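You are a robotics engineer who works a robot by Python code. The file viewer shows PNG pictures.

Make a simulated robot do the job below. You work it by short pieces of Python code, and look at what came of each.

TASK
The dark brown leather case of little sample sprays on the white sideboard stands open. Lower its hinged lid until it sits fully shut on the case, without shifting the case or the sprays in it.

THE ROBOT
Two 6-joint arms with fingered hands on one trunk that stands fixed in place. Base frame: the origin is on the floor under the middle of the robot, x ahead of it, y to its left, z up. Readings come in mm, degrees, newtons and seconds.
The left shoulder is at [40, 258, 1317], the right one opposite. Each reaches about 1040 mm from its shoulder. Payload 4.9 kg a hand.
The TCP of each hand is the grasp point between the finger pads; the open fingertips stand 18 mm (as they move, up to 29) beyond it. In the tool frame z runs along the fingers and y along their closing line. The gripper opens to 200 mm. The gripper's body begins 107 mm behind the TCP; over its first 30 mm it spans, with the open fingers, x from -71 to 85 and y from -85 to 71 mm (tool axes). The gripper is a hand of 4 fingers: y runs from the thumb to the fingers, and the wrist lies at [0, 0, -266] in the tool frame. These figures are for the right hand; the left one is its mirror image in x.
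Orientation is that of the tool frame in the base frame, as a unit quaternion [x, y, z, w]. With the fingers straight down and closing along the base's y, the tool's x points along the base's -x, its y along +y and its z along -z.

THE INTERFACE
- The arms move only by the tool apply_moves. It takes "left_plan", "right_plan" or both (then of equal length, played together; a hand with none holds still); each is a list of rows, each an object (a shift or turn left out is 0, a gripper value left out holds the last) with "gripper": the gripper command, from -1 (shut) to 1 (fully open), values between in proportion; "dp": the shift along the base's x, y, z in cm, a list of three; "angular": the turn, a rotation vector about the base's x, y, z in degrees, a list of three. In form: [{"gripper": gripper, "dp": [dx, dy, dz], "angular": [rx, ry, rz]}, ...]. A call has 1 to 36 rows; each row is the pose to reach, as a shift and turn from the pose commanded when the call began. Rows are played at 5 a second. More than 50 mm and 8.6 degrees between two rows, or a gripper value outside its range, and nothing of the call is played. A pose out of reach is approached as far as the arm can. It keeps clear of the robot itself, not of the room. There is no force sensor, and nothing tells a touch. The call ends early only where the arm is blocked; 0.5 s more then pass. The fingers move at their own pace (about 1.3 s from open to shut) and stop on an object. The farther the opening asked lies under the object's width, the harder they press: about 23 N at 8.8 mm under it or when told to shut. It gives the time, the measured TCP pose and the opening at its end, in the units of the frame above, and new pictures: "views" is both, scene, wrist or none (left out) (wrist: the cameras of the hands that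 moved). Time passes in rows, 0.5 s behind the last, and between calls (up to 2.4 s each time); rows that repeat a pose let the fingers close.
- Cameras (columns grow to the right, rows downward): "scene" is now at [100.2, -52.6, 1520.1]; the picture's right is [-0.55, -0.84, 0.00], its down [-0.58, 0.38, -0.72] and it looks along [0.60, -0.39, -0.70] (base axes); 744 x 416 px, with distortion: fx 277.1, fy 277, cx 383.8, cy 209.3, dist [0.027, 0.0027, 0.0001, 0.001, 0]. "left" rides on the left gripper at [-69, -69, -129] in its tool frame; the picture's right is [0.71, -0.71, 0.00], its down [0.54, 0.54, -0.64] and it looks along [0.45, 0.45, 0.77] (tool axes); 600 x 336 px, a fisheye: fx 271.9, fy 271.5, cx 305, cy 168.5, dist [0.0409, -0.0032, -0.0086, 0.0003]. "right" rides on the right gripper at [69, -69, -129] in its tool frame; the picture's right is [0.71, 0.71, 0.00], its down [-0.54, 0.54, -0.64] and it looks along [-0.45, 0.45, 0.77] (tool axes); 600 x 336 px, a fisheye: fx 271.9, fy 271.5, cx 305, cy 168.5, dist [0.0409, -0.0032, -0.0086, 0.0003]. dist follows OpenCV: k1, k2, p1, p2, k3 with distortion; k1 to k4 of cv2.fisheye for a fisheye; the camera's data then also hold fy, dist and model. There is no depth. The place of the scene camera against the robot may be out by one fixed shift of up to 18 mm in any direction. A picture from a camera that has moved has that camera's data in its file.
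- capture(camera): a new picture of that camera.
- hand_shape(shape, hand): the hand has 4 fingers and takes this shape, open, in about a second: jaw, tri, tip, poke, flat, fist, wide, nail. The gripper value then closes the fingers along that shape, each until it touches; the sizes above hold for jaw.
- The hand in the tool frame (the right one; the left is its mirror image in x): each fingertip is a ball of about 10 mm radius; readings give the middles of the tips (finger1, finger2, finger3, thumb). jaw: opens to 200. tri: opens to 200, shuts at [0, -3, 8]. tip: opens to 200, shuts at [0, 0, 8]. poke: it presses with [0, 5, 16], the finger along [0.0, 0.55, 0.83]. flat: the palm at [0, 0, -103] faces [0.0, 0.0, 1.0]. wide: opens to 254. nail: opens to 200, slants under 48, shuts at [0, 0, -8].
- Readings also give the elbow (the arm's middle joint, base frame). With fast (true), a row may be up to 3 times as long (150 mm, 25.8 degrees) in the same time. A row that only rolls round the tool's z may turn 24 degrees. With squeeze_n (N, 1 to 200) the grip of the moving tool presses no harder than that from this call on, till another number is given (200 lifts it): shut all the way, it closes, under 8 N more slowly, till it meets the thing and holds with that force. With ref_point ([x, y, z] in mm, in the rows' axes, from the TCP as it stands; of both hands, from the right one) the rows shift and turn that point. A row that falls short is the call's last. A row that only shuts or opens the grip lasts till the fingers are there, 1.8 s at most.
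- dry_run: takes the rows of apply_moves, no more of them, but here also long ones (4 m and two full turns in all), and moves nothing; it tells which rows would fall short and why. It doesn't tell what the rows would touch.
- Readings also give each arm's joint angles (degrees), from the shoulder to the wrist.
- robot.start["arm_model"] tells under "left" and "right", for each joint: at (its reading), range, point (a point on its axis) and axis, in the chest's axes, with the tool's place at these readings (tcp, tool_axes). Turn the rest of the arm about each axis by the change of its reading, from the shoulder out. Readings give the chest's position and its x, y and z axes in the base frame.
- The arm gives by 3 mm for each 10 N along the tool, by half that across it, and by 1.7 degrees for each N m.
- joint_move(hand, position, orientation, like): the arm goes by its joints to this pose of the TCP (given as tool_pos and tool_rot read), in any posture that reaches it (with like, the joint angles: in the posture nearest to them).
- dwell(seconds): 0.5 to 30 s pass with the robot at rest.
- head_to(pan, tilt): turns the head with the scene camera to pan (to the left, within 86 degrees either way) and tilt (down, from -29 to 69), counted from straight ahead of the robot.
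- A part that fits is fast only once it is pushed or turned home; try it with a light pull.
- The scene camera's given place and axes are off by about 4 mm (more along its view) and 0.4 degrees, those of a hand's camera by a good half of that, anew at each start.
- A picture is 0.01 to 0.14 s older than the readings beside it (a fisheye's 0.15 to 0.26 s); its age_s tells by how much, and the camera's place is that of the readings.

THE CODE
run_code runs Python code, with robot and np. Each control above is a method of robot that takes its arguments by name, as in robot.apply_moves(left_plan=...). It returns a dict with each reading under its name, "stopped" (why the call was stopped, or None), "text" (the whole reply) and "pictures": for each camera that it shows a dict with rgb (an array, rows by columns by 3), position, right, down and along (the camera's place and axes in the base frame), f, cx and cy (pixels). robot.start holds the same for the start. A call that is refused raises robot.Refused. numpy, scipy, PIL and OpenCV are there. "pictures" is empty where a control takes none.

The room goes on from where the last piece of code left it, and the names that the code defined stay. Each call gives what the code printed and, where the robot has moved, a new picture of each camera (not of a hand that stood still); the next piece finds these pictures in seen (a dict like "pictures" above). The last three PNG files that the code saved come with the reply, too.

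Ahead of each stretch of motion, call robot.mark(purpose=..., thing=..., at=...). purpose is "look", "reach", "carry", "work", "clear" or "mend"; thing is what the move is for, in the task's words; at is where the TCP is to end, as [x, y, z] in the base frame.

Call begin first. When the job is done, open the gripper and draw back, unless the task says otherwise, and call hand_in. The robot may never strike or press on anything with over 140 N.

Request:
begin()

```text
The code runs in /workdir/runs/start0.
time: 0.0
left_tool_pos: [737.4, 13.9, 1069.8]
left_tool_rot: [0.193, 0.981, 0.001, 0.0]
left_grip_width: 199.8
left_shape: jaw
left_fingertips: [[-109.7, 0.1, 8.2], [-0.2, 111.0, 9.0], [109.8, -0.2, 8.0], [-0.4, -108.9, 8.1]]
left_joint angles: [67.3, -21.0, 0.0, 44.2, 51.3, -147.8, 143.9]
left_elbow: [372.7, 125.2, 1212.0]
right_tool_pos: [438.0, -498.1, 1168.3]
right_tool_rot: [0.194, 0.981, 0.0, 0.001]
right_grip_width: 199.9
right_shape: jaw
right_fingertips: [[107.9, -0.1, 7.4], [0.2, 108.8, 8.1], [-109.9, -0.1, 7.9], [0.3, -109.1, 7.1]]
right_joint angles: [8.8, 102.9, 0.0, 113.2, -112.2, 113.9, 97.3]
right_elbow: [60.9, -621.2, 1402.8]
chest position: [-0.2, 0.1, 1317.9]
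chest axes: [[1.0, 0.0, 0.0], [0.0, 1.0, 0.0], [0.0, 0.0, 1.0]]
head pan, tilt: [-33.3, 44.0]
at 0 s; pictures: scene, right, left
```

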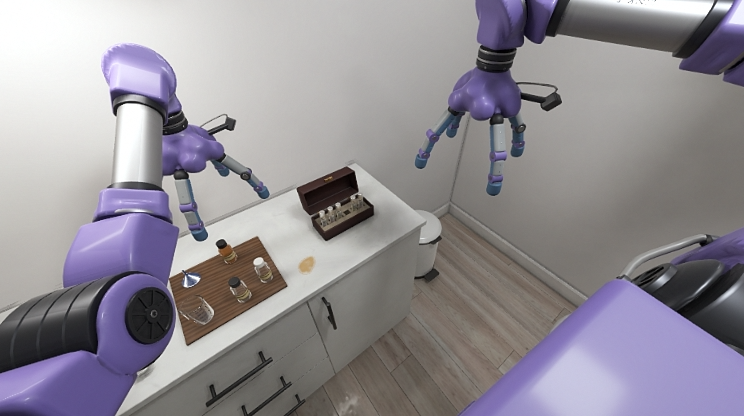

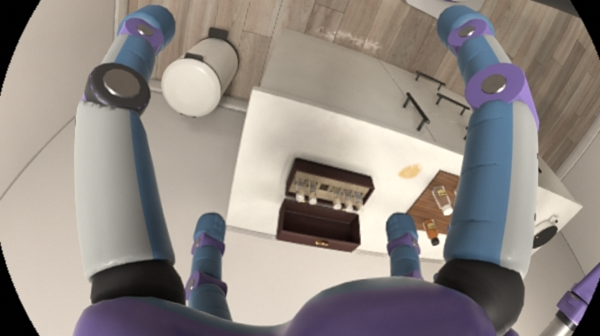

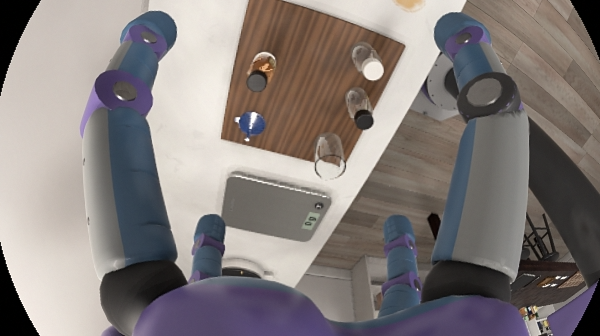

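```python
import numpy as np, cv2
from PIL import Image
st=robot.start
print(st.keys())
P=st['pictures']
for k,v in P.items():
    print(k,{a:b for a,b in v.items() if a!='rgb'})
print(st['arm_model'])
def crop(pic,box,s,name):
    im=Image.fromarray(pic['rgb']).crop(box)
    im=im.resize((im.width*s,im.height*s),Image.BICUBIC); im.save(name)
crop(P['scene'],(280,150,400,260),9,'a.png')
crop(P['right'],(255,140,395,270),8,'b.png')
```

```text
dict_keys(['stopped', 'text', 'time', 'left_tool_pos', 'left_tool_rot', 'left_grip_width', 'left_shape', 'left_fingertips', 'left_joint angles', 'left_elbow', 'right_tool_pos', 'right_tool_rot', 'right_grip_width', 'right_shape', 'right_fingertips', 'right_joint angles', 'right_elbow', 'chest position', 'chest axes', 'head pan, tilt', 'pictures', 'arm_model'])
scene {'position': array([ 100.2,  -52.6, 1520.1]), 'right': array([-0.549 , -0.8358,  0.    ]), 'down': array([-0.581 ,  0.3816, -0.7189]), 'along': array([ 0.6009, -0.3947, -0.6951]), 'f': 277.1, 'cx': 383.8, 'cy': 209.3, 'fy': 277.0, 'dist': array([0.027 , 0.0027, 0.0001, 0.001 , 0.    ]), 'model': 'radial', 'age_s': 0.023}
right {'position': array([ 348.8, -536.1, 1298.1]), 'right': array([-3.878e-01,  9.217e-01,  4.000e-04]), 'down': array([0.7067, 0.297 , 0.6422]), 'along': array([ 0.5918,  0.2493, -0.7666]), 'f': 271.9, 'cx': 305.0, 'cy': 168.5, 'fy': 271.5, 'dist': array([ 0.0409, -0.0032, -0.0086,  0.0003]), 'model': 'fisheye', 'age_s': 0.24}
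left {'position': array([ 776.8,  -76.9, 1199.7]), 'right': array([-0.9227, -0.3856, -0.0022]), 'down': array([-0.2969,  0.7068,  0.6422]), 'along': array([-0.2462,  0.5932, -0.7666]), 'f': 271.9, 'cx': 305.0, 'cy': 168.5, 'fy': 271.5, 'dist': array([ 0.0409, -0.0032, -0.0086,  0.0003]), 'model': 'fisheye', 'age_s': 0.192}
{'left': {'at': [67.27, -21.05, 0.0, 44.22, 51.27, -147.77, 143.86], 'range': [[-66.0, 170.0], [-23.0, 147.0], [0.0, 0.0], [2.0, 144.0], [-164.0, 164.0], [-164.0, 164.0], [-172.0, 172.0]], 'point': [[40.0, 181.6, 0.0], [40.0, 258.1, 0.0], [136.4, 217.9, -40.4], [373.9, 124.1, -104.4], [497.3, 83.1, -85.3], [737.1, 13.5, 18.8], [737.2, 13.5, -36.2]], 'axis': [[0.0, -1.0, 0.0], [0.3864, 0.0, 0.9223], [0.0, 0.0, 0.0], [-0.3312, -0.9333, 0.1388], [-0.8864, 0.2574, -0.3847], [-0.8412, -0.2078, 0.4992], [-0.0009, -0.001, 1.0]], 'slides': [False, False, False, False, False, False, False], 'tcp': [737.4, 13.8, -246.9], 'tool_axes': [[-0.9253, 0.3793, -0.0005], [0.3793, 0.9253, 0.0013], [0.0009, 0.001, -1.0]]}, 'right': {'at': [8.79, 102.93, 0.0, 113.2, -112.24, 113.89, 97.33], 'range': [[-66.0, 170.0], [-23.0, 147.0], [0.0, 0.0], [2.0, 144.0], [-164.0, 164.0], [-164.0, 164.0], [-172.0, 172.0]], 'point': [[40.0, -181.7, 0.0], [40.0, -258.1, 0.0], [36.2, -367.2, 24.7], [59.6, -621.8, 87.5], [188.7, -602.3, 102.9], [438.1, -498.4, 117.4], [438.1, -498.4, 62.4]], 'axis': [[0.0, -1.0, 0.0], [-0.9882, 0.0, -0.1529], [0.0, 0.0, 0.0], [-0.149, 0.2237, 0.9632], [0.9218, 0.3839, 0.0534], [0.2231, 0.8367, -0.5001], [-0.0001, 0.0001, -1.0]], 'slides': [False, False, False, False, False, False, False], 'tcp': [438.0, -498.4, -148.3], 'tool_axes': [[-0.9254, 0.3789, 0.0002], [0.3789, 0.9254, 0.0], [-0.0001, 0.0001, -1.0]]}}
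at 0 s; pictures: a.png, b.png
```

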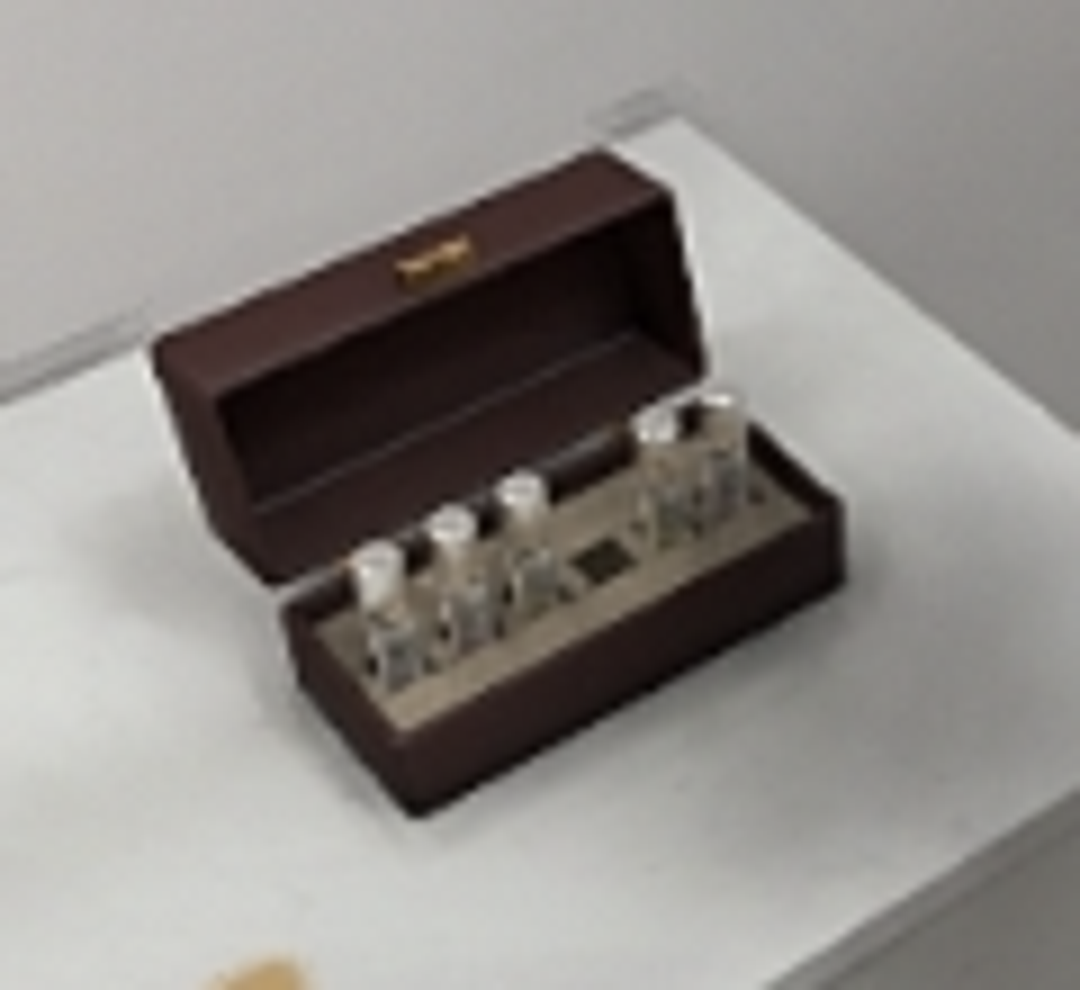

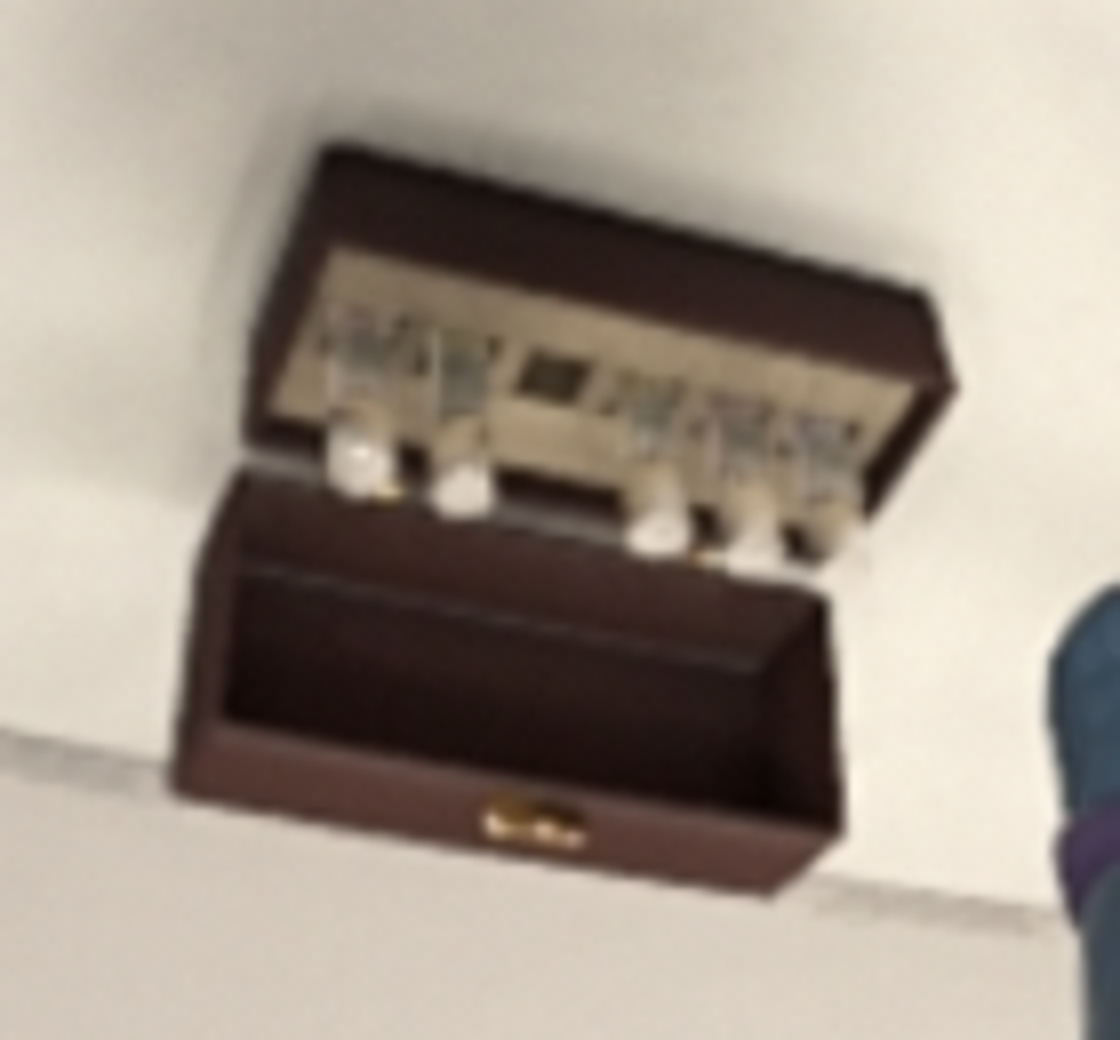

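```python
from scipy.optimize import least_squares
from scipy.spatial.transform import Rotation as R
def K(p): return np.array([[p['f'],0,p['cx']],[0,p['fy'],p['cy']],[0,0,1.]])
def Rc(p): return np.array([p['right'],p['down'],p['along']])
def ray(p,uv):
    a=np.array([[uv]],float)
    n=(cv2.fisheye.undistortPoints(a,K(p),p['dist']) if p['model']=='fisheye' else cv2.undistortPoints(a,K(p),p['dist']))[0,0]
    d=Rc(p).T@np.array([n[0],n[1],1]); return d/np.linalg.norm(d)
def proj(p,X,shift=0):
    X=np.atleast_2d(X).astype(float); c=(X-p['position']-shift)@Rc(p).T
    if p['model']=='fisheye':
        r=np.hypot(c[:,0],c[:,1]); th=np.arctan2(r,c[:,2]); k=p['dist']
        td=th*(1+k[0]*th**2+k[1]*th**4+k[2]*th**6+k[3]*th**8)
        return np.c_[p['f']*td*c[:,0]/r+p['cx'],p['fy']*td*c[:,1]/r+p['cy']]
    return cv2.projectPoints(c,np.zeros(3),np.zeros(3),K(p),p['dist'])[0][:,0]
def tri(obs):
    A=np.zeros((3,3));b=np.zeros(3);rs=[]
    for p,uv in obs:
        d=ray(p,uv);M=np.eye(3)-np.outer(d,d);A+=M;b+=M@p['position'];rs.append((M,p['position']))
    X=np.linalg.solve(A,b);return X,[np.linalg.norm(M@(X-o)) for M,o in rs]
def un(xy,o,s): return (o[0]+(xy[0]+.5)/s-.5,o[1]+(xy[1]+.5)/s-.5)
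S={'bFL':(415,822),'bFR':(847,585),'tFL':(400,745),'tFR':(845,500),'tBL':(281,605),'lrFL':(213,397),'ltFL':(148,345),'ltFR':(600,146),'lrFR':(672,192),'lrBR':(708,378),'lrBL':(272,587),'ltBL':(218,535),'clasp':(435,258)}
W={'bFR':(326,144),'bFL':(927,290),'tFL':(960,388),'tBR':(243,442),'ltFR':(170,795),'ltFL':(775,897),'lrFL':(845,833),'lrBL':(828,593),'lrBR':(238,467),'ltBR':(198,545),'lrFR':(207,728),'clasp':(535,825)}
S={k:un(v,(280,150),9) for k,v in S.items()};W={k:un(v,(255,140),8) for k,v in W.items()}
for k in S:
    if k in W:
        X,e=tri([(P['scene'],S[k]),(P['right'],W[k])]);print(k,X.round(1),np.round(e,1))
def model(q):
    cx,cy,z0,yaw,L,D,H,h,ang,gap=q[:10]
    u=np.array([np.cos(yaw),np.sin(yaw),0]);v=np.array([-np.sin(yaw),np.cos(yaw),0]);z=np.array([0,0,1.])
    o=np.array([cx,cy,z0]) # back bottom middle; u toward the back, v to the left
    pts={}
    hing=o+z*H+u*gap
    a=-u*np.cos(ang)+z*np.sin(ang); n=z*np.cos(ang)+u*np.sin(ang)
    for s,sg in (('L',1),('R',-1)):
        e=v*sg*L/2
        pts['bB'+s]=o+e;pts['bF'+s]=o+e-u*D;pts['tB'+s]=o+e+z*H;pts['tF'+s]=o+e-u*D+z*H
        pts['lrB'+s]=hing+e+a*gap;pts['lrF'+s]=hing+e+a*(D+gap)
        pts['ltB'+s]=pts['lrB'+s]+n*h;pts['ltF'+s]=pts['lrF'+s]+n*h
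    return pts
def res(q):
    m=model(q);r=[]
    for k,uv in S.items():
        if k in m:r+=list(proj(P['scene'],m[k],q[10:13])[0]-uv)
    for k,uv in W.items():
        if k in m:r+=list(proj(P['right'],m[k])[0]-uv)
    return np.r_[np.array(r)/0.6,q[10:13]/10]
f=least_squares(res,[650,-330,830,0,180,70,50,40,1.8,3,0,0,0]);q=f.x
print(q.round(2),np.degrees(q[[3,8]]),np.round(f.fun,1))
print(np.sqrt(np.diag(np.linalg.inv(f.jac.T@f.jac))).round(2))
for k,v in model(q).items():print(k,v.round(1))
```

```text
bFL [ 694.4 -214.9  803.5] [3.9 3.9]
bFR [ 707.3 -409.5  810.5] [2.8 2.8]
tFL [ 691.6 -214.8  849.5] [3.6 3.6]
lrFL [ 797.7 -205.9  937.9] [5. 5.]
ltFL [ 849.2 -199.2  928.6] [5.4 5.4]
ltFR [ 865.5 -394.8  931.1] [6.2 6.2]
lrFR [ 814.4 -399.6  940.3] [4. 4.]
lrBR [ 798.2 -400.9  856.2] [4.5 4.5]
lrBL [ 785.  -206.4  853.2] [4.9 4.9]
clasp [ 814.6 -301.   947.9] [5.5 5.5]
[ 7.9113e+02 -3.0042e+02  7.9519e+02  9.0000e-02  1.9766e+02  8.6990e+01
  4.3490e+01  5.0510e+01  1.7500e+00  4.4400e+00 -9.4000e-01  4.7900e+00
 -1.2260e+01] [  5.3517011  100.20542062] [ 0.4 -0.2 -0.2 -0.4 -0.1 -0.5 -0.3  0.8  0.3  0.2 -0.9 -0.2  0.5  0.
  0.5  0.7 -0.2 -0.5 -0.1 -0.3  0.3  0.6 -0.2  0.1 -0.1 -0.8  0.9  0.2
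 -0.6 -0.2 -0.2  0.8 -0.1 -0.1 -0.3 -0.1 -0.   0.6  0.4 -0.3 -0.2  0.2
  0.4  1.  -0.  -0.9 -0.1  0.5 -1.2]
[8.29 4.36 9.38 0.   3.6  1.92 1.93 2.08 0.02 0.84 4.83 8.58 4.28]
bBL [ 781.9 -202.   795.2]
bFL [ 695.3 -210.1  795.2]
tBL [ 781.9 -202.   838.7]
tFL [ 695.3 -210.1  838.7]
lrBL [ 787.1 -201.5  843.1]
lrFL [ 802.5 -200.1  928.7]
ltBL [ 836.6 -196.9  834.1]
ltFL [ 852.  -195.5  919.7]
bBR [ 800.3 -398.8  795.2]
bFR [ 713.7 -406.9  795.2]
tBR [ 800.3 -398.8  838.7]
tFR [ 713.7 -406.9  838.7]
lrBR [ 805.6 -398.3  843.1]
lrFR [ 820.9 -396.9  928.7]
ltBR [ 855.1 -393.7  834.1]
ltFR [ 870.4 -392.3  919.7]
at 0 s; pictures: none, as the robot has not moved
```

```python
def tips(r,h):
    Rm=R.from_quat(r[h+'_tool_rot']).as_matrix();return np.array(r[h+'_tool_pos'])+np.array(r[h+'_fingertips'])@Rm.T
for h in ('left','right'):
    T=tips(st,h);print(h,T.round(0),proj(P['scene'],T).round(1))
crop(P['scene'],(160,160,310,360),6,'a.png')
crop(P['scene'],(400,100,540,210),8,'b.png')
crop(P['left'],(200,0,440,250),5,'c.png')
```

```text
left [[ 839.  -28. 1062.]
 [ 780.  117. 1061.]
 [ 636.   55. 1062.]
 [ 697.  -87. 1061.]] [[225.6 175.9]
 [164.8 209.2]
 [203.9 237.2]
 [263.5 197.3]]
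right [[ 338. -457. 1161.]
 [ 479. -397. 1160.]
 [ 540. -540. 1161.]
 [ 396. -599. 1161.]] [[488.4 192. ]
 [420.  167.2]
 [449.3 137.3]
 [511.6 156.2]]
at 0 s; pictures: a.png, b.png, c.png
```

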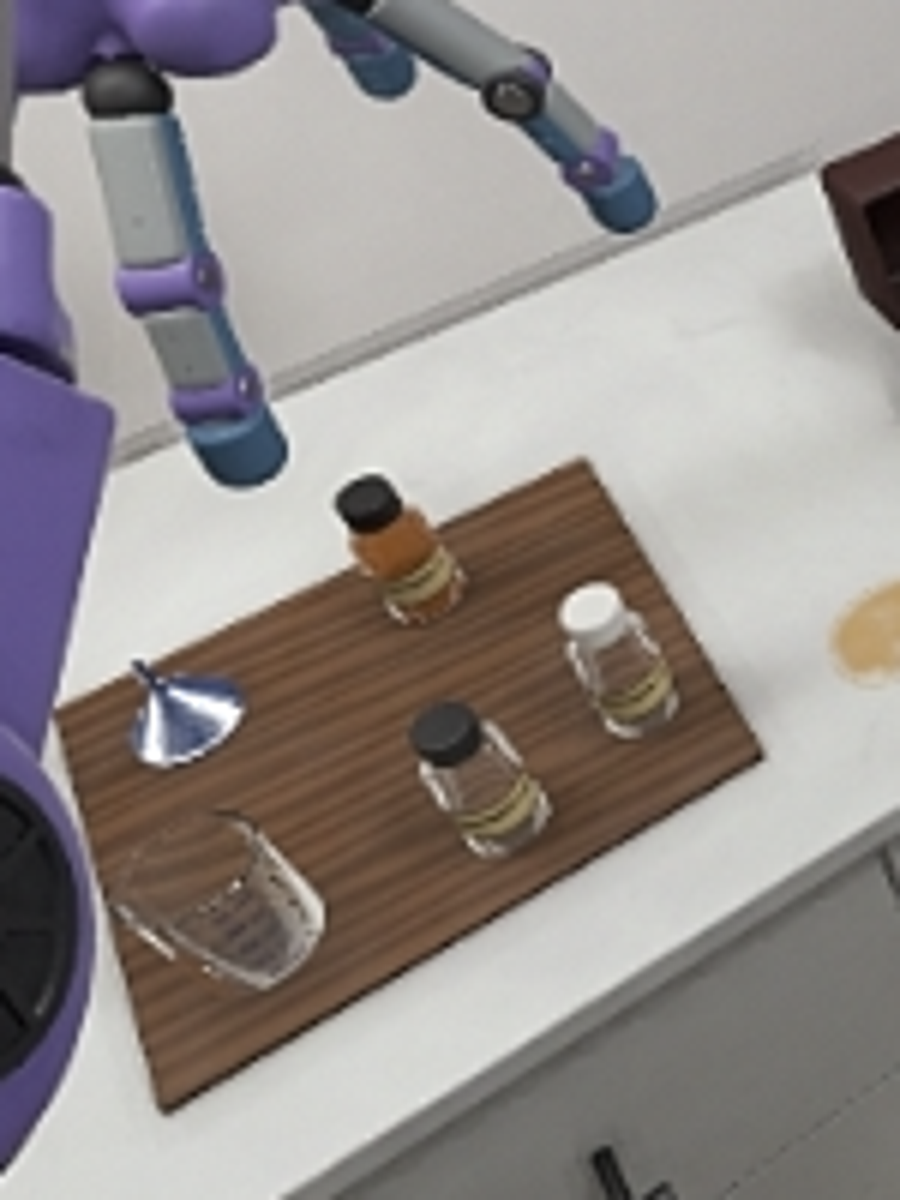

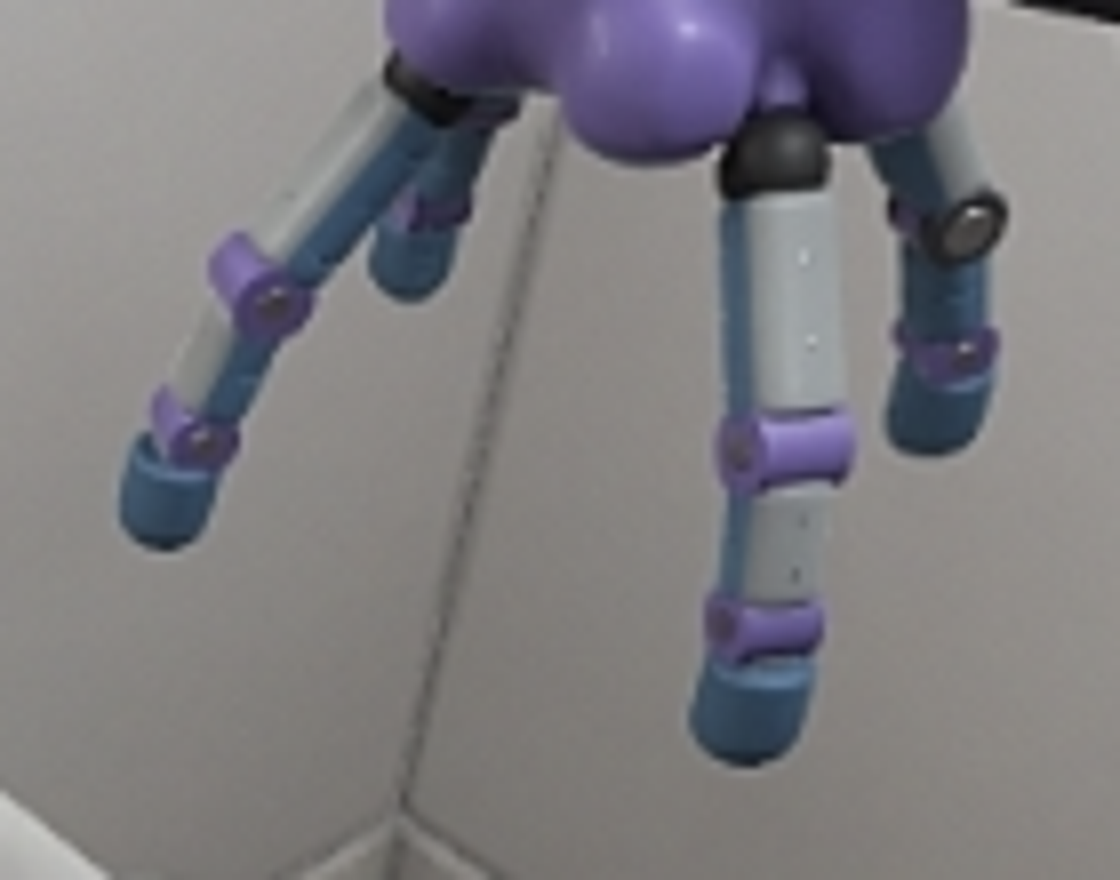

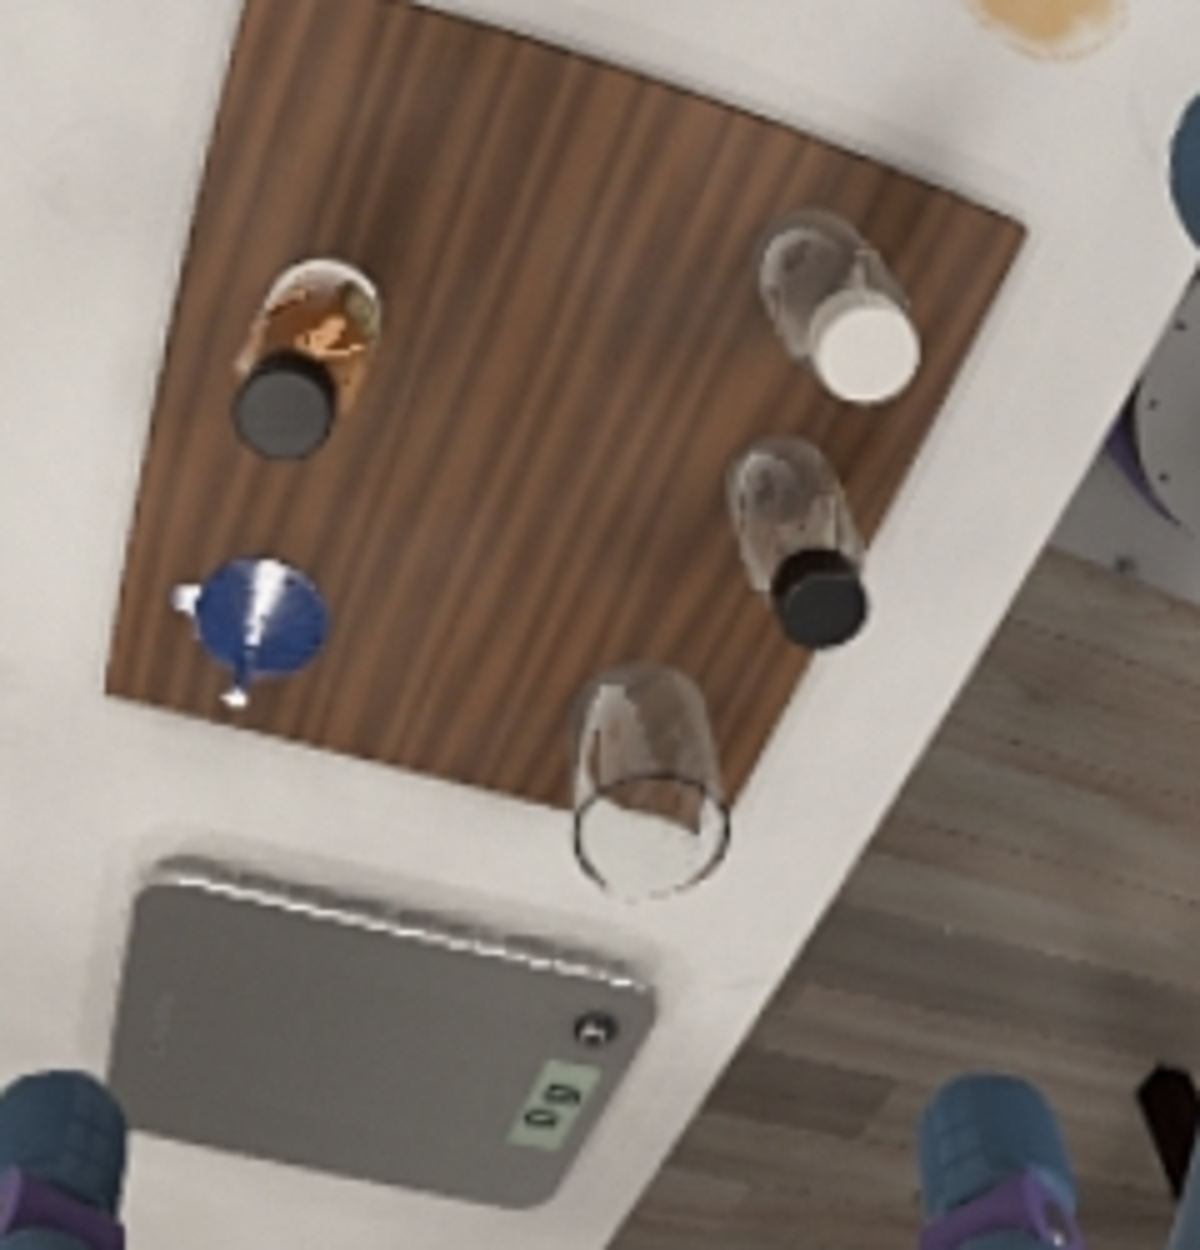

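```python
crop(P['right'],(380,140,480,270),8,'a.png')
crop(P['right'],(210,60,410,270),5,'b.png')
```

```text
at 0 s; pictures: a.png, b.png
```

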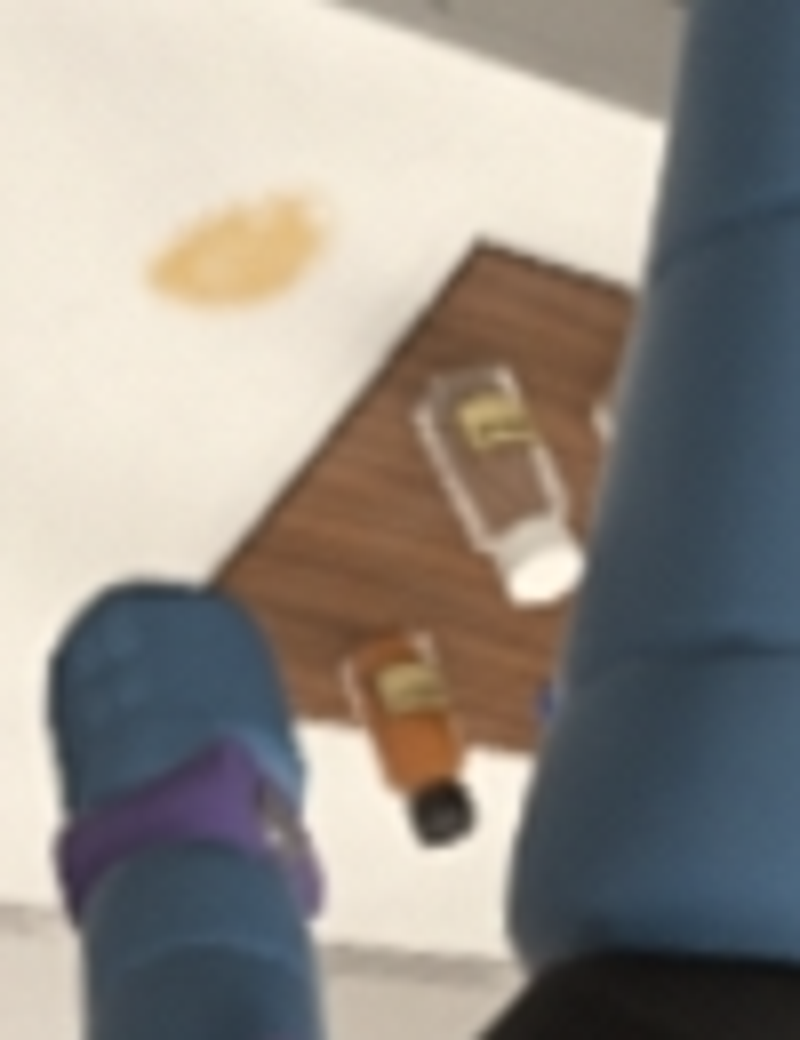

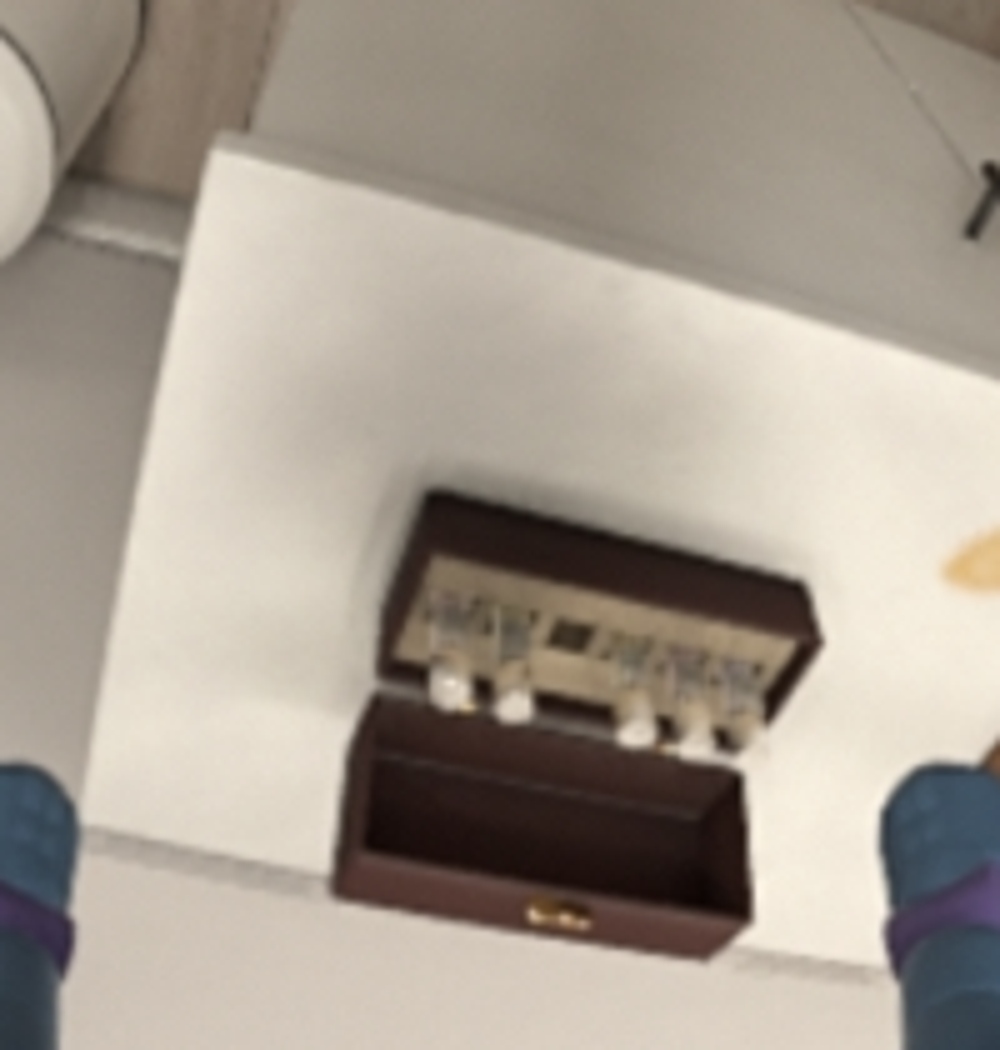

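```python
sa=lambda xy:un(xy,(160,160),6); sb=lambda xy:un(xy,(400,100),8); lc=lambda xy:un(xy,(200,0),5); ra=lambda xy:un(xy,(380,140),8); rb=lambda xy:un(xy,(210,60),5)
free={'trayFR':{'scene':sa((763,752)),'left':lc((1027,230)),'right':ra((482,243))},
'trayBL':{'scene':sa((56,713)),'left':lc((106,692))},
'white':{'scene':sa((590,607)),'left':lc((867,354)),'right':ra((546,572))},
'amber':{'scene':sa((367,497)),'left':lc((283,414)),'right':ra((444,818))},
'black':{'scene':sa((444,729)),'left':lc((822,607))},
'tabFR':{'scene':(426.0,221.0),'right':rb((217,148))},
'tabBR':{'scene':un((680,118),(280,150),9),'right':rb((80,828))}}
TR=tips(st,'right');TL=tips(st,'left')
known=[(TR[0],sb((748,717))),(TR[1],sb((165,507))),(TR[2],sb((410,264))),(TR[3],sb((934,412))),(TL[0],sa((385,72))),(TL[2],sa((241,452))),(TL[3],sa((625,203)))]
def adj(p,d):
    o=dict(p);o['position']=p['position']+d[:3];M=R.from_rotvec(np.radians(d[3:6])).as_matrix()
    for k in('right','down','along'):o[k]=M@p[k]
    return o
names=list(free)
def cams(q): return {'scene':adj(P['scene'],q[10:16]),'right':adj(P['right'],q[16:22]),'left':adj(P['left'],q[22:28])}
def res2(q):
    m=model(q);C=cams(q);r=[]
    for k,uv in S.items():
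        if k in m:r+=list((proj(C['scene'],m[k])[0]-uv)/.5)
    for k,uv in W.items():
        if k in m:r+=list((proj(C['right'],m[k])[0]-uv)/.5)
    for i,n in enumerate(names):
        X=q[28+3*i:31+3*i]
        for c,uv in free[n].items():r+=list((proj(C[c],X)[0]-uv)/(1.5 if n[:3]=='tab' else .5))
        if n[:3]=='tab':r.append((X[2]-q[2])/1)
        if n[:4]=='tray':r.append((X[2]-q[2]-5)/3)
    for X,uv in known:r+=list((proj(C['scene'],X)[0]-uv)/1.0)
    return np.r_[r,q[10:13]/10,q[13:16]/.4,q[16:19]/2.5,q[19:22]/.25,q[22:25]/2.5,q[25:28]/.25]
q0=np.r_[q[:10],np.zeros(18),np.concatenate([tri([(P[c],uv) for c,uv in free[n].items()])[0] for n in names])]
f=least_squares(res2,q0);q2=f.x
np.set_printoptions(suppress=True,linewidth=160)
print(q2[:28].round(2),np.degrees(q2[[3,8]]),np.round(f.fun,1))
print(np.sqrt(np.diag(np.linalg.inv(f.jac.T@f.jac)))[:16].round(2))
for i,n in enumerate(names):print(n,q2[28+3*i:31+3*i].round(1))
for k,v in model(q2).items():print(k,v.round(1))
```

```text
[ 789.68 -302.05  798.65    0.09  196.1    86.2    43.68   50.22    1.75    4.39    5.7    -3.05  -12.72    0.19    0.16    0.13    0.71   -0.34   -0.29
    0.13   -0.05   -0.09   -0.92   -2.62   -0.52   -0.09    0.05    0.1 ] [  5.2671068 100.3289353] [ 0.3  0.  -0.  -0.3 -0.4 -0.4 -0.3  1.   0.2  0.2 -1.4 -0.3  0.4 -0.1  0.8  0.6 -0.1 -0.8  0.1 -0.5  0.2  0.6 -0.3 -0.1 -0.1 -1.   0.7 -0.1 -1.  -0.3 -0.2
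  1.1  0.1 -0.2 -0.5 -0.5 -0.1  0.4  0.3 -0.6 -0.2  0.3  0.5  1.2  0.2 -1.   0.3  0.4 -0.  -0.1  0.   0.4  0.   0.2 -0.5  0.1  0.4 -1.   0.1 -0.   0.   0.1
 -0.1  0.  -0.4  0.4  0.1 -0.4  0.4  0.5 -0.2  0.   0.1 -0.1  0.3 -0.4  0.2  0.  -0.1 -0.1 -0.3  0.1 -0.2  0.  -0.9 -1.1  1.7  0.   0.9  0.2 -0.6  0.7  0.
  0.7  1.3 -0.7 -1.6  0.5  0.6 -0.3 -1.3  0.5  0.4  0.3  0.3 -0.1 -0.1  0.5 -0.2 -0.4 -0.4 -1.  -0.2 -0.4  0.2  0.4]
[2.96 1.35 3.26 0.   1.13 1.06 1.38 1.6  0.02 0.7  2.23 3.35 2.5  0.2  0.23 0.21]
trayFR [603.6 -51.8 803.7]
trayBL [814.4 220.8 800.7]
white [659.1 -12.3 886.5]
amber [783.2  58.9 883.7]
black [632.9  56.  883.3]
tabFR [ 586.  -547.3  798.6]
tabBR [1035.7 -509.3  798.7]
bBL [ 780.7 -204.4  798.7]
bFL [ 694.9 -212.3  798.7]
tBL [ 780.7 -204.4  842.3]
tFL [ 694.9 -212.3  842.3]
lrBL [ 785.8 -203.9  846.6]
lrFL [ 801.2 -202.5  931.4]
ltBL [ 835.  -199.4  837.6]
ltFL [ 850.4 -198.   922.4]
bBR [ 798.7 -399.7  798.7]
bFR [ 712.9 -407.6  798.7]
tBR [ 798.7 -399.7  842.3]
tFR [ 712.9 -407.6  842.3]
lrBR [ 803.8 -399.2  846.6]
lrFR [ 819.2 -397.8  931.4]
ltBR [ 853.  -394.7  837.6]
ltFR [ 868.4 -393.3  922.4]
at 0 s; pictures: none, as the robot has not moved
```

```python
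C=cams(q2)
sp=[((378,562),(812,555)),((452,522),(755,552)),((522,487),(658,530)),((657,420),(462,495)),((718,395),(360,468))]
yaw=q2[3];U=np.array([np.cos(yaw),np.sin(yaw),0]);V=np.array([-np.sin(yaw),np.cos(yaw),0]);Z=np.array([0,0,1.])
HG=np.array([q2[0],q2[1],q2[2]+q2[6]])+U*q2[9];print(HG)
for a,b in sp[1:]:
    X,e=tri([(C['scene'],un(a,(280,150),9)),(C['right'],un(b,(255,140),8))]);d=X-HG;print(np.round([d@U,d@V,d@Z],1),np.round(e,1))
def Rt(t):
    t=np.radians(t);y=U*np.cos(t)+Z*np.sin(t);z=U*np.sin(t)-Z*np.cos(t);return R.from_matrix(np.c_[np.cross(y,z),y,z])
cmd_p=np.array(st['right_tool_pos']);cmd_R=R.from_quat(st['right_tool_rot'])
def rows(poses,p0=None,R0=None):
    p0=cmd_p if p0 is None else p0;R0=cmd_R if R0 is None else R0
    out=[]
    for p,Rr,g in poses:
        d={'dp':[float(x) for x in (p-p0)/10],'angular':[float(x) for x in np.degrees((Rr*R0.inv()).as_rotvec())]}
        if g is not None:d['gripper']=float(g)
        out.append(d)
    return out
def at(u,z,v=0):return HG+U*u+V*v+Z*z
test=[(at(20,160),Rt(12),None),(at(35,76),Rt(10),None),(at(0,95),Rt(10),None),(at(-50,88),Rt(27),None),(at(-92,45),Rt(43),None),(at(-130,130),Rt(40),None)]
for n in (1,2,6):
    print(robot.dry_run(right_plan=rows(test[:n]))['text'])
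```

```text
[ 794.05443843 -301.64713689  842.3307503 ]
[-48.6  44.4  43.6] [0.6 0.6]
[-47.7  14.5  42.3] [1. 1.]
[-47.8 -44.2  43.6] [0.2 0.2]
[-45.7 -73.   39.2] [0.1 0.1]
right hand would fall short: row 1 (row 1: joint 2 at its end (1 is at the shoulder); short by 300.0 mm and 42.0 degrees; another posture of the arm reaches the last pose)
right fingertips at the last pose, as now bent (base frame): [[805.0, -191.0, 995.0], [922.0, -290.0, 1017.0], [826.0, -408.0, 995.0], [709.0, -310.0, 972.0]]
right hand would fall short: row 1, 2 (row 1: joint 2 at its end (1 is at the shoulder); short by 300.0 mm and 42.0 degrees; another posture of the arm reaches the last pose)
right fingertips at the last pose, as now bent (base frame): [[820.0, -190.0, 911.0], [937.0, -288.0, 930.0], [841.0, -407.0, 910.0], [722.0, -309.0, 892.0]]
right hand would fall short: row 1, 2, 3, 4, 5, 6 (row 1: joint 2 at its end (1 is at the shoulder); short by 300.0 mm and 42.0 degrees; another posture of the arm reaches the last pose)
right fingertips at the last pose, as now bent (base frame): [[659.0, -205.0, 966.0], [753.0, -306.0, 1036.0], [680.0, -422.0, 966.0], [586.0, -321.0, 896.0]]
at 0 s; pictures: scene
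```

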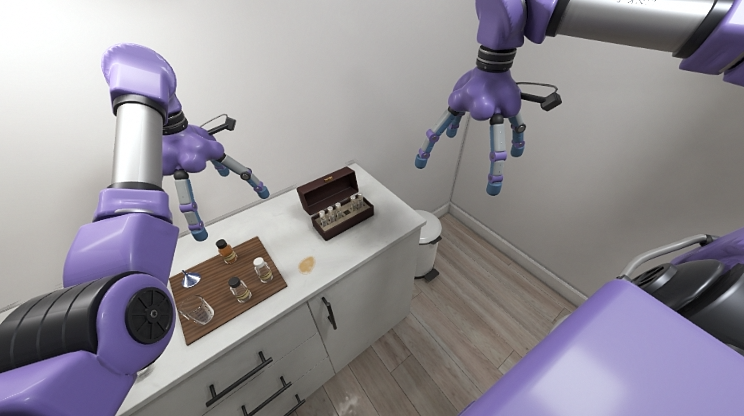

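```python
AM=st['arm_model']['right'];CH=np.array(st['chest position'])
J0=np.array(AM['at']);RG=np.array(AM['range']);PT=np.array(AM['point']);AX=np.array(AM['axis'])
T0=np.array(AM['tcp']);RT0=np.array(AM['tool_axes']).T
act=[0,1,3,4,5,6]
def fk(j,full=False):
    M=np.eye(3);t=np.zeros(3);pts=[]
    for i in range(7):
        pts.append(M@PT[i]+t+CH)
        if i==2:continue
        Ri=R.from_rotvec(AX[i]/np.linalg.norm(AX[i])*np.radians(j[i]-J0[i])).as_matrix()
        t=t+M@(PT[i]-Ri@PT[i]);M=M@Ri
    o=(M@T0+t+CH,R.from_matrix(M@RT0))
    return o+(np.array(pts),) if full else o
def ik(p,Rr,j0):
    def f(x):
        j=np.zeros(7);j[act]=x;a,b=fk(j);return np.r_[a-p,200*(b*Rr.inv()).as_rotvec()]
    s=least_squares(f,np.clip(np.array(j0)[act],RG[act,0]+.01,RG[act,1]-.01),bounds=(RG[act,0],RG[act,1]));j=np.zeros(7);j[act]=s.x;return j,np.linalg.norm(s.fun)
rng=np.random.default_rng(0)
def allik(p,Rr,n=40):
    sols=[]
    for k in range(n):
        j,e=ik(p,Rr,rng.uniform(RG[:,0],RG[:,1]))
        if e<.5 and not any(np.abs(j-s).max()<1 for s in sols):sols.append(j)
    return sols
print('start');
for s in allik(cmd_p,cmd_R):print(s.round(0),fk(s,True)[2][3].round(0))
for p,Rr,g in test:
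    print(p.round(0))
    for s in allik(p,Rr):print('  ',s.round(0),fk(s,True)[2][3].round(0))
```

```text
start
[   9.  102.    0.  113. -113.  114.   97.] [  60. -623. 1401.]
[   9.  102.    0.  113.  143. -114.   -7.] [  60. -623. 1402.]
[  24.   78.    0.  113.  157. -157.   26.] [ 101. -623. 1258.]
[  24.   78.    0.  113. -160.  157.   70.] [ 101. -623. 1258.]
[ 814. -300. 1002.]
   [ 59.   4.   0.  52. 142. 122. 130.] [ 375. -285. 1154.]
   [  59.    4.    0.   52.   46. -122.   35.] [ 375. -285. 1154.]
[ 829. -298.  918.]
   [ 62.   4.   0.  34. 151. 104. 139.] [ 384. -281. 1173.]
   [  62.    4.    0.   34.   36. -104.   24.] [ 384. -281. 1173.]
[ 794. -302.  937.]
   [ 53.   4.   0.  53. 144. 118. 132.] [ 357. -286. 1121.]
   [  53.    4.    0.   53.   44. -118.   32.] [ 357. -286. 1121.]
[ 744. -306.  930.]
   [ 30.   8.   0.  87. 155. 110. 139.] [ 255. -310. 1016.]
   [  30.    8.    0.   87.   46. -110.   30.] [ 255. -310. 1016.]
[ 702. -310.  887.]
   [ 11.  12.   0. 101.  38. -81.  20.] [ 140. -336.  966.]
[ 665. -314.  972.]
   [  13.   17.    0.  113.   50. -102.   34.] [ 151. -365.  976.]
at 0 s; pictures: none, as the robot has not moved
```

```python
pA=at(15,165);RA=Rt(12)
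for s in allik(pA,RA):
    print(s.round(0))
    for k in np.linspace(0,1,11):
        p,Rr,pts=fk(J0+(s-J0)*k,True);d=(pA-cmd_p)/np.linalg.norm(pA-cmd_p);e=p-cmd_p
        print('  ',round(k,1),p.round(0),'z',Rr.as_matrix()[:,2].round(2),'wrist',pts[5].round(0),'off',round(np.linalg.norm(e-d*np.clip(e@d,0,np.linalg.norm(pA-cmd_p)))))
print('other yaw')
RB=RA*R.from_euler('z',180,degrees=True)
for s in allik(pA,RB):print(s.round(0))
```

```text
[  58.    4.    0.   54.   48. -124.   36.]
   0.0 [ 438. -498. 1170.] z [-0.  0. -1.] wrist [ 438. -498. 1435.] off 1
   0.1 [ 541. -452. 1202.] z [ 0.35  0.35 -0.87] wrist [ 447. -544. 1433.] off 72
   0.2 [ 633. -431. 1288.] z [ 0.66  0.57 -0.49] wrist [ 459. -583. 1419.] off 188
   0.3 [ 700. -466. 1394.] z [0.84 0.55 0.  ] wrist [ 478. -611. 1394.] off 314
   0.4 [ 741. -557. 1465.] z [0.89 0.26 0.38] wrist [ 505. -625. 1362.] off 411
   0.5 [ 770. -666. 1457.] z [ 0.86 -0.17  0.48] wrist [ 541. -621. 1329.] off 461
   0.6 [ 801. -736. 1367.] z [ 0.81 -0.52  0.26] wrist [ 585. -598. 1297.] off 461
   0.7 [ 834. -722. 1232.] z [ 0.76 -0.63 -0.15] wrist [ 633. -554. 1272.] off 411
   0.8 [ 855. -619. 1106.] z [ 0.66 -0.49 -0.57] wrist [ 681. -489. 1258.] off 308
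   0.9 [ 848. -462. 1028.] z [ 0.47 -0.21 -0.86] wrist [ 723. -405. 1256.] off 161
   1.0 [ 809. -300. 1007.] z [ 0.21  0.02 -0.98] wrist [ 754. -305. 1267.] off 0
[ 58.   4.   0.  54. 141. 124. 129.]
   0.0 [ 438. -498. 1170.] z [-0.  0. -1.] wrist [ 438. -498. 1435.] off 1
   0.1 [ 429. -394. 1215.] z [-0.06  0.57 -0.82] wrist [ 447. -544. 1433.] off 113
   0.2 [ 418. -337. 1326.] z [-0.15  0.92 -0.35] wrist [ 459. -583. 1419.] off 226
   0.3 [ 398. -365. 1455.] z [-0.3   0.93  0.23] wrist [ 478. -611. 1394.] off 318
   0.4 [ 380. -474. 1541.] z [-0.47  0.57  0.67] wrist [ 505. -625. 1362.] off 378
   0.5 [ 384. -624. 1543.] z [-0.59 -0.01  0.81] wrist [ 541. -621. 1328.] off 399
   0.6 [ 432. -751. 1451.] z [-0.57 -0.58  0.58] wrist [ 585. -598. 1297.] off 380
   0.7 [ 527. -796. 1299.] z [-0.4  -0.91  0.1 ] wrist [ 633. -553. 1272.] off 337
   0.8 [ 647. -725. 1141.] z [-0.13 -0.89 -0.44] wrist [ 681. -489. 1258.] off 299
   0.9 [ 754. -546. 1032.] z [ 0.12 -0.53 -0.84] wrist [ 723. -405. 1256.] off 194
   1.0 [ 809. -300. 1007.] z [ 0.21  0.02 -0.98] wrist [ 754. -305. 1267.] off 0
other yaw
[  58.    4.    0.   54.   48. -124. -144.]
[ 58.   4.   0.  54. 141. 124. -51.]
at 0 s; pictures: none, as the robot has not moved
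```

```python
for phi in (-60,-45,-30,-15,15,30,45,60):
    for (u,z,t) in ((35,76,10),(-92,45,43)):
        Rr=Rt(t)*R.from_euler('y',phi,degrees=True)
        print(phi,t,Rr.as_matrix()[:,2].round(2),[s.round(0).tolist() for s in allik(at(u,z),Rr,14)])
```

```text
-60 10 [ 0.17 -0.85 -0.49] []
-60 43 [ 0.42 -0.83 -0.37] [[21.0, -18.0, 0.0, 71.0, -59.0, -85.0, 61.0]]
-45 10 [ 0.19 -0.69 -0.7 ] []
-45 43 [ 0.55 -0.66 -0.52] [[15.0, -17.0, 0.0, 86.0, -43.0, -77.0, 42.0]]
-30 10 [ 0.2  -0.48 -0.85] [[61.0, -7.0, 0.0, 30.0, 116.0, 99.0, 155.0], [61.0, -7.0, 0.0, 30.0, -3.0, -99.0, 36.0]]
-30 43 [ 0.63 -0.44 -0.63] [[12.0, -10.0, 0.0, 96.0, -17.0, -77.0, 29.0]]
-15 10 [ 0.19 -0.24 -0.95] [[60.0, -2.0, 0.0, 36.0, 132.0, 103.0, 145.0], [60.0, -2.0, 0.0, 36.0, 17.0, -103.0, 30.0]]
-15 43 [ 0.68 -0.2  -0.71] [[11.0, -0.0, 0.0, 101.0, 11.0, -81.0, 24.0], [11.0, -0.0, 0.0, 101.0, 145.0, 81.0, 157.0]]
15 10 [ 0.14  0.27 -0.95] [[72.0, 8.0, 0.0, 12.0, 48.0, -95.0, 11.0]]
15 43 [ 0.63  0.32 -0.71] [[12.0, 22.0, 0.0, 95.0, 63.0, -78.0, 12.0]]
30 10 [ 0.1   0.51 -0.85] []
30 43 [ 0.54  0.55 -0.63] [[16.0, 27.0, 0.0, 85.0, 87.0, -80.0, -1.0], [16.0, 27.0, 0.0, 85.0, -138.0, 80.0, 133.0]]
45 10 [ 0.06  0.72 -0.7 ] []
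45 43 [ 0.42  0.75 -0.52] [[23.0, 27.0, 0.0, 69.0, 108.0, -90.0, -12.0], [23.0, 27.0, 0.0, 69.0, -125.0, 90.0, 114.0]]
60 10 [ 0.01  0.87 -0.49] []
60 43 [ 0.26  0.89 -0.37] [[36.0, 25.0, 0.0, 44.0, -126.0, 108.0, 91.0]]
at 0 s; pictures: none, as the robot has not moved
```

```python
pA=at(-60,185);RA=Rt(12)
sA=[s for s in allik(pA,RA) if s[5]<0][0];print(pA,sA.round(0))
robot.mark(purpose='reach',thing='the hinged lid of the leather case',at=[float(x) for x in pA])
try:
    r=robot.joint_move(hand='right',position=[float(x) for x in pA],orientation=[float(x) for x in RA.as_quat()],like=[float(x) for x in sA])
    print(r['text'])
    r=robot.hand_shape(shape='tip',hand='right');print(r['text'])
except robot.Refused as e:print('refused',e)
```

```text
[ 734.30778461 -307.15507282 1027.3307503 ] [  47.    6.    0.   77.   67. -148.   54.]
time: 12.4
left_tool_pos: [737.2, 13.7, 1069.9]
left_tool_rot: [0.193, 0.981, 0.001, 0.0]
left_grip_width: 199.9
left_shape: jaw
left_fingertips: [[-109.7, 0.1, 8.2], [-0.2, 111.0, 9.0], [109.8, -0.2, 8.0], [-0.4, -108.9, 8.1]]
left_joint angles: [67.3, -21.0, 0.0, 44.2, 51.3, -147.8, 143.9]
left_elbow: [372.7, 125.2, 1212.0]
right_tool_pos: [733.8, -307.2, 1028.0]
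right_tool_rot: [0.67, 0.735, 0.077, 0.072]
right_grip_width: 199.9
right_shape: jaw
right_fingertips: [[110.2, -0.3, 8.3], [0.2, 108.8, 8.1], [-110.4, -0.1, 7.7], [0.3, -109.1, 7.1]]
right_joint angles: [47.0, 6.3, 0.0, 77.6, 66.9, -148.2, 54.1]
right_elbow: [334.8, -298.4, 1086.7]
chest position: [-0.3, -0.1, 1317.9]
chest axes: [[1.0, 0.0, 0.0001], [0.0, 1.0, 0.0001], [-0.0001, -0.0001, 1.0]]
head pan, tilt: [-33.3, 44.0]
time: 13.3
left_tool_pos: [737.3, 13.9, 1069.9]
left_tool_rot: [0.193, 0.981, 0.001, 0.0]
left_grip_width: 199.9
left_shape: jaw
left_fingertips: [[-109.7, 0.1, 8.2], [-0.2, 111.0, 9.0], [109.8, -0.2, 8.0], [-0.4, -108.9, 8.1]]
left_joint angles: [67.3, -21.0, 0.0, 44.2, 51.3, -147.8, 143.9]
left_elbow: [372.7, 125.2, 1212.0]
right_tool_pos: [733.9, -307.2, 1028.0]
right_tool_rot: [0.67, 0.735, 0.077, 0.072]
right_grip_width: 199.9
right_shape: tip
right_fingertips: [[144.6, -0.3, -11.4], [0.2, 108.8, 8.1], [-144.7, 0.2, -12.0], [0.3, -109.1, 7.1]]
right_joint angles: [47.0, 6.3, 0.0, 77.6, 66.9, -148.1, 54.1]
right_elbow: [334.8, -298.4, 1086.7]
chest position: [-0.2, 0.1, 1317.9]
chest axes: [[1.0, 0.0, 0.0], [0.0, 1.0, 0.0], [0.0, 0.0, 1.0]]
head pan, tilt: [-33.3, 44.0]
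at 13 s; pictures: scene, right
```

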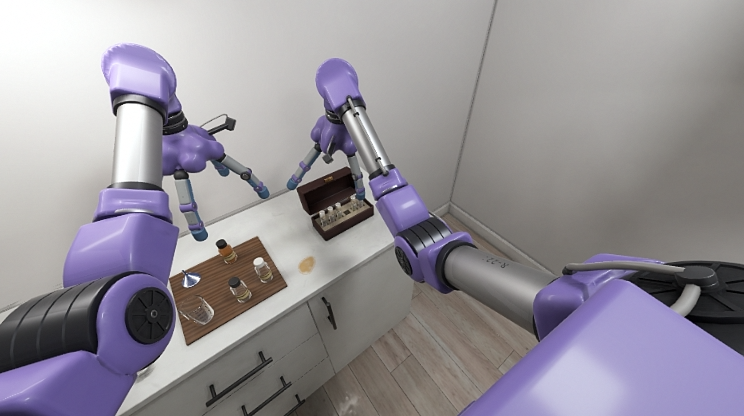

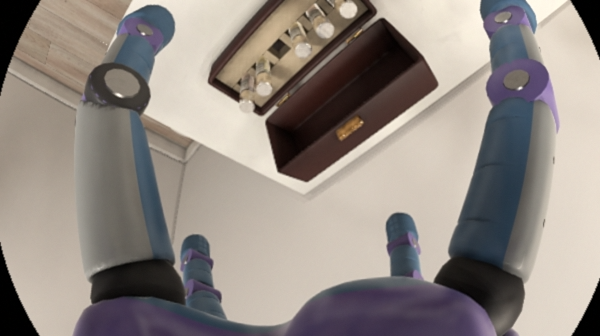

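```python
P1=dict(seen)
edges=[('bFL','bFR'),('bFL','bBL'),('bFR','bBR'),('tFL','tFR'),('tFL','tBL'),('tFR','tBR'),('tBL','tBR'),('bFL','tFL'),('bFR','tFR'),('bBL','tBL'),('bBR','tBR'),('lrFL','lrFR'),('ltFL','ltFR'),('lrBL','lrBR'),('lrFL','ltFL'),('lrFR','ltFR'),('lrFL','lrBL'),('lrFR','lrBR'),('ltFL','ltBL'),('ltFR','ltBR'),('lrBL','ltBL'),('lrBR','ltBR')]
def overlay(pic,m,box,s,name,col=(0,255,0)):
    im=np.array(Image.fromarray(pic['rgb']).crop(box).resize(((box[2]-box[0])*s,(box[3]-box[1])*s),Image.BICUBIC))
    for a,b in edges:
        uv=proj(pic,np.linspace(m[a],m[b],12));xy=((uv-box[:2]+.5)*s-.5)
        cv2.polylines(im,[np.round(xy).astype(np.int32)],False,col,1,cv2.LINE_AA)
    Image.fromarray(im).save(name)
overlay(P1['right'],model(q2),(195,0,455,200),5,'a.png')
im=Image.fromarray((255*(P1['right']['rgb']/255.)**.6).astype(np.uint8)).crop((195,0,455,200)).resize((1300,1000),Image.BICUBIC);im.save('b.png')
crop(P1['scene'],(270,100,400,260),7,'c.png')
print({a:b for a,b in P1['right'].items() if a!='rgb'})
```

```text
{'position': array([ 634. , -246. , 1139.5]), 'right': array([0.6251, 0.7671, 0.1447]), 'down': array([ 0.4451, -0.5026,  0.7411]), 'along': array([ 0.6412, -0.3987, -0.6556]), 'f': 271.9, 'cx': 305.0, 'cy': 168.5, 'fy': 271.5, 'dist': array([ 0.0409, -0.0032, -0.0086,  0.0003]), 'model': 'fisheye', 'age_s': 0.247}
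at 13 s; pictures: a.png, b.png, c.png
```

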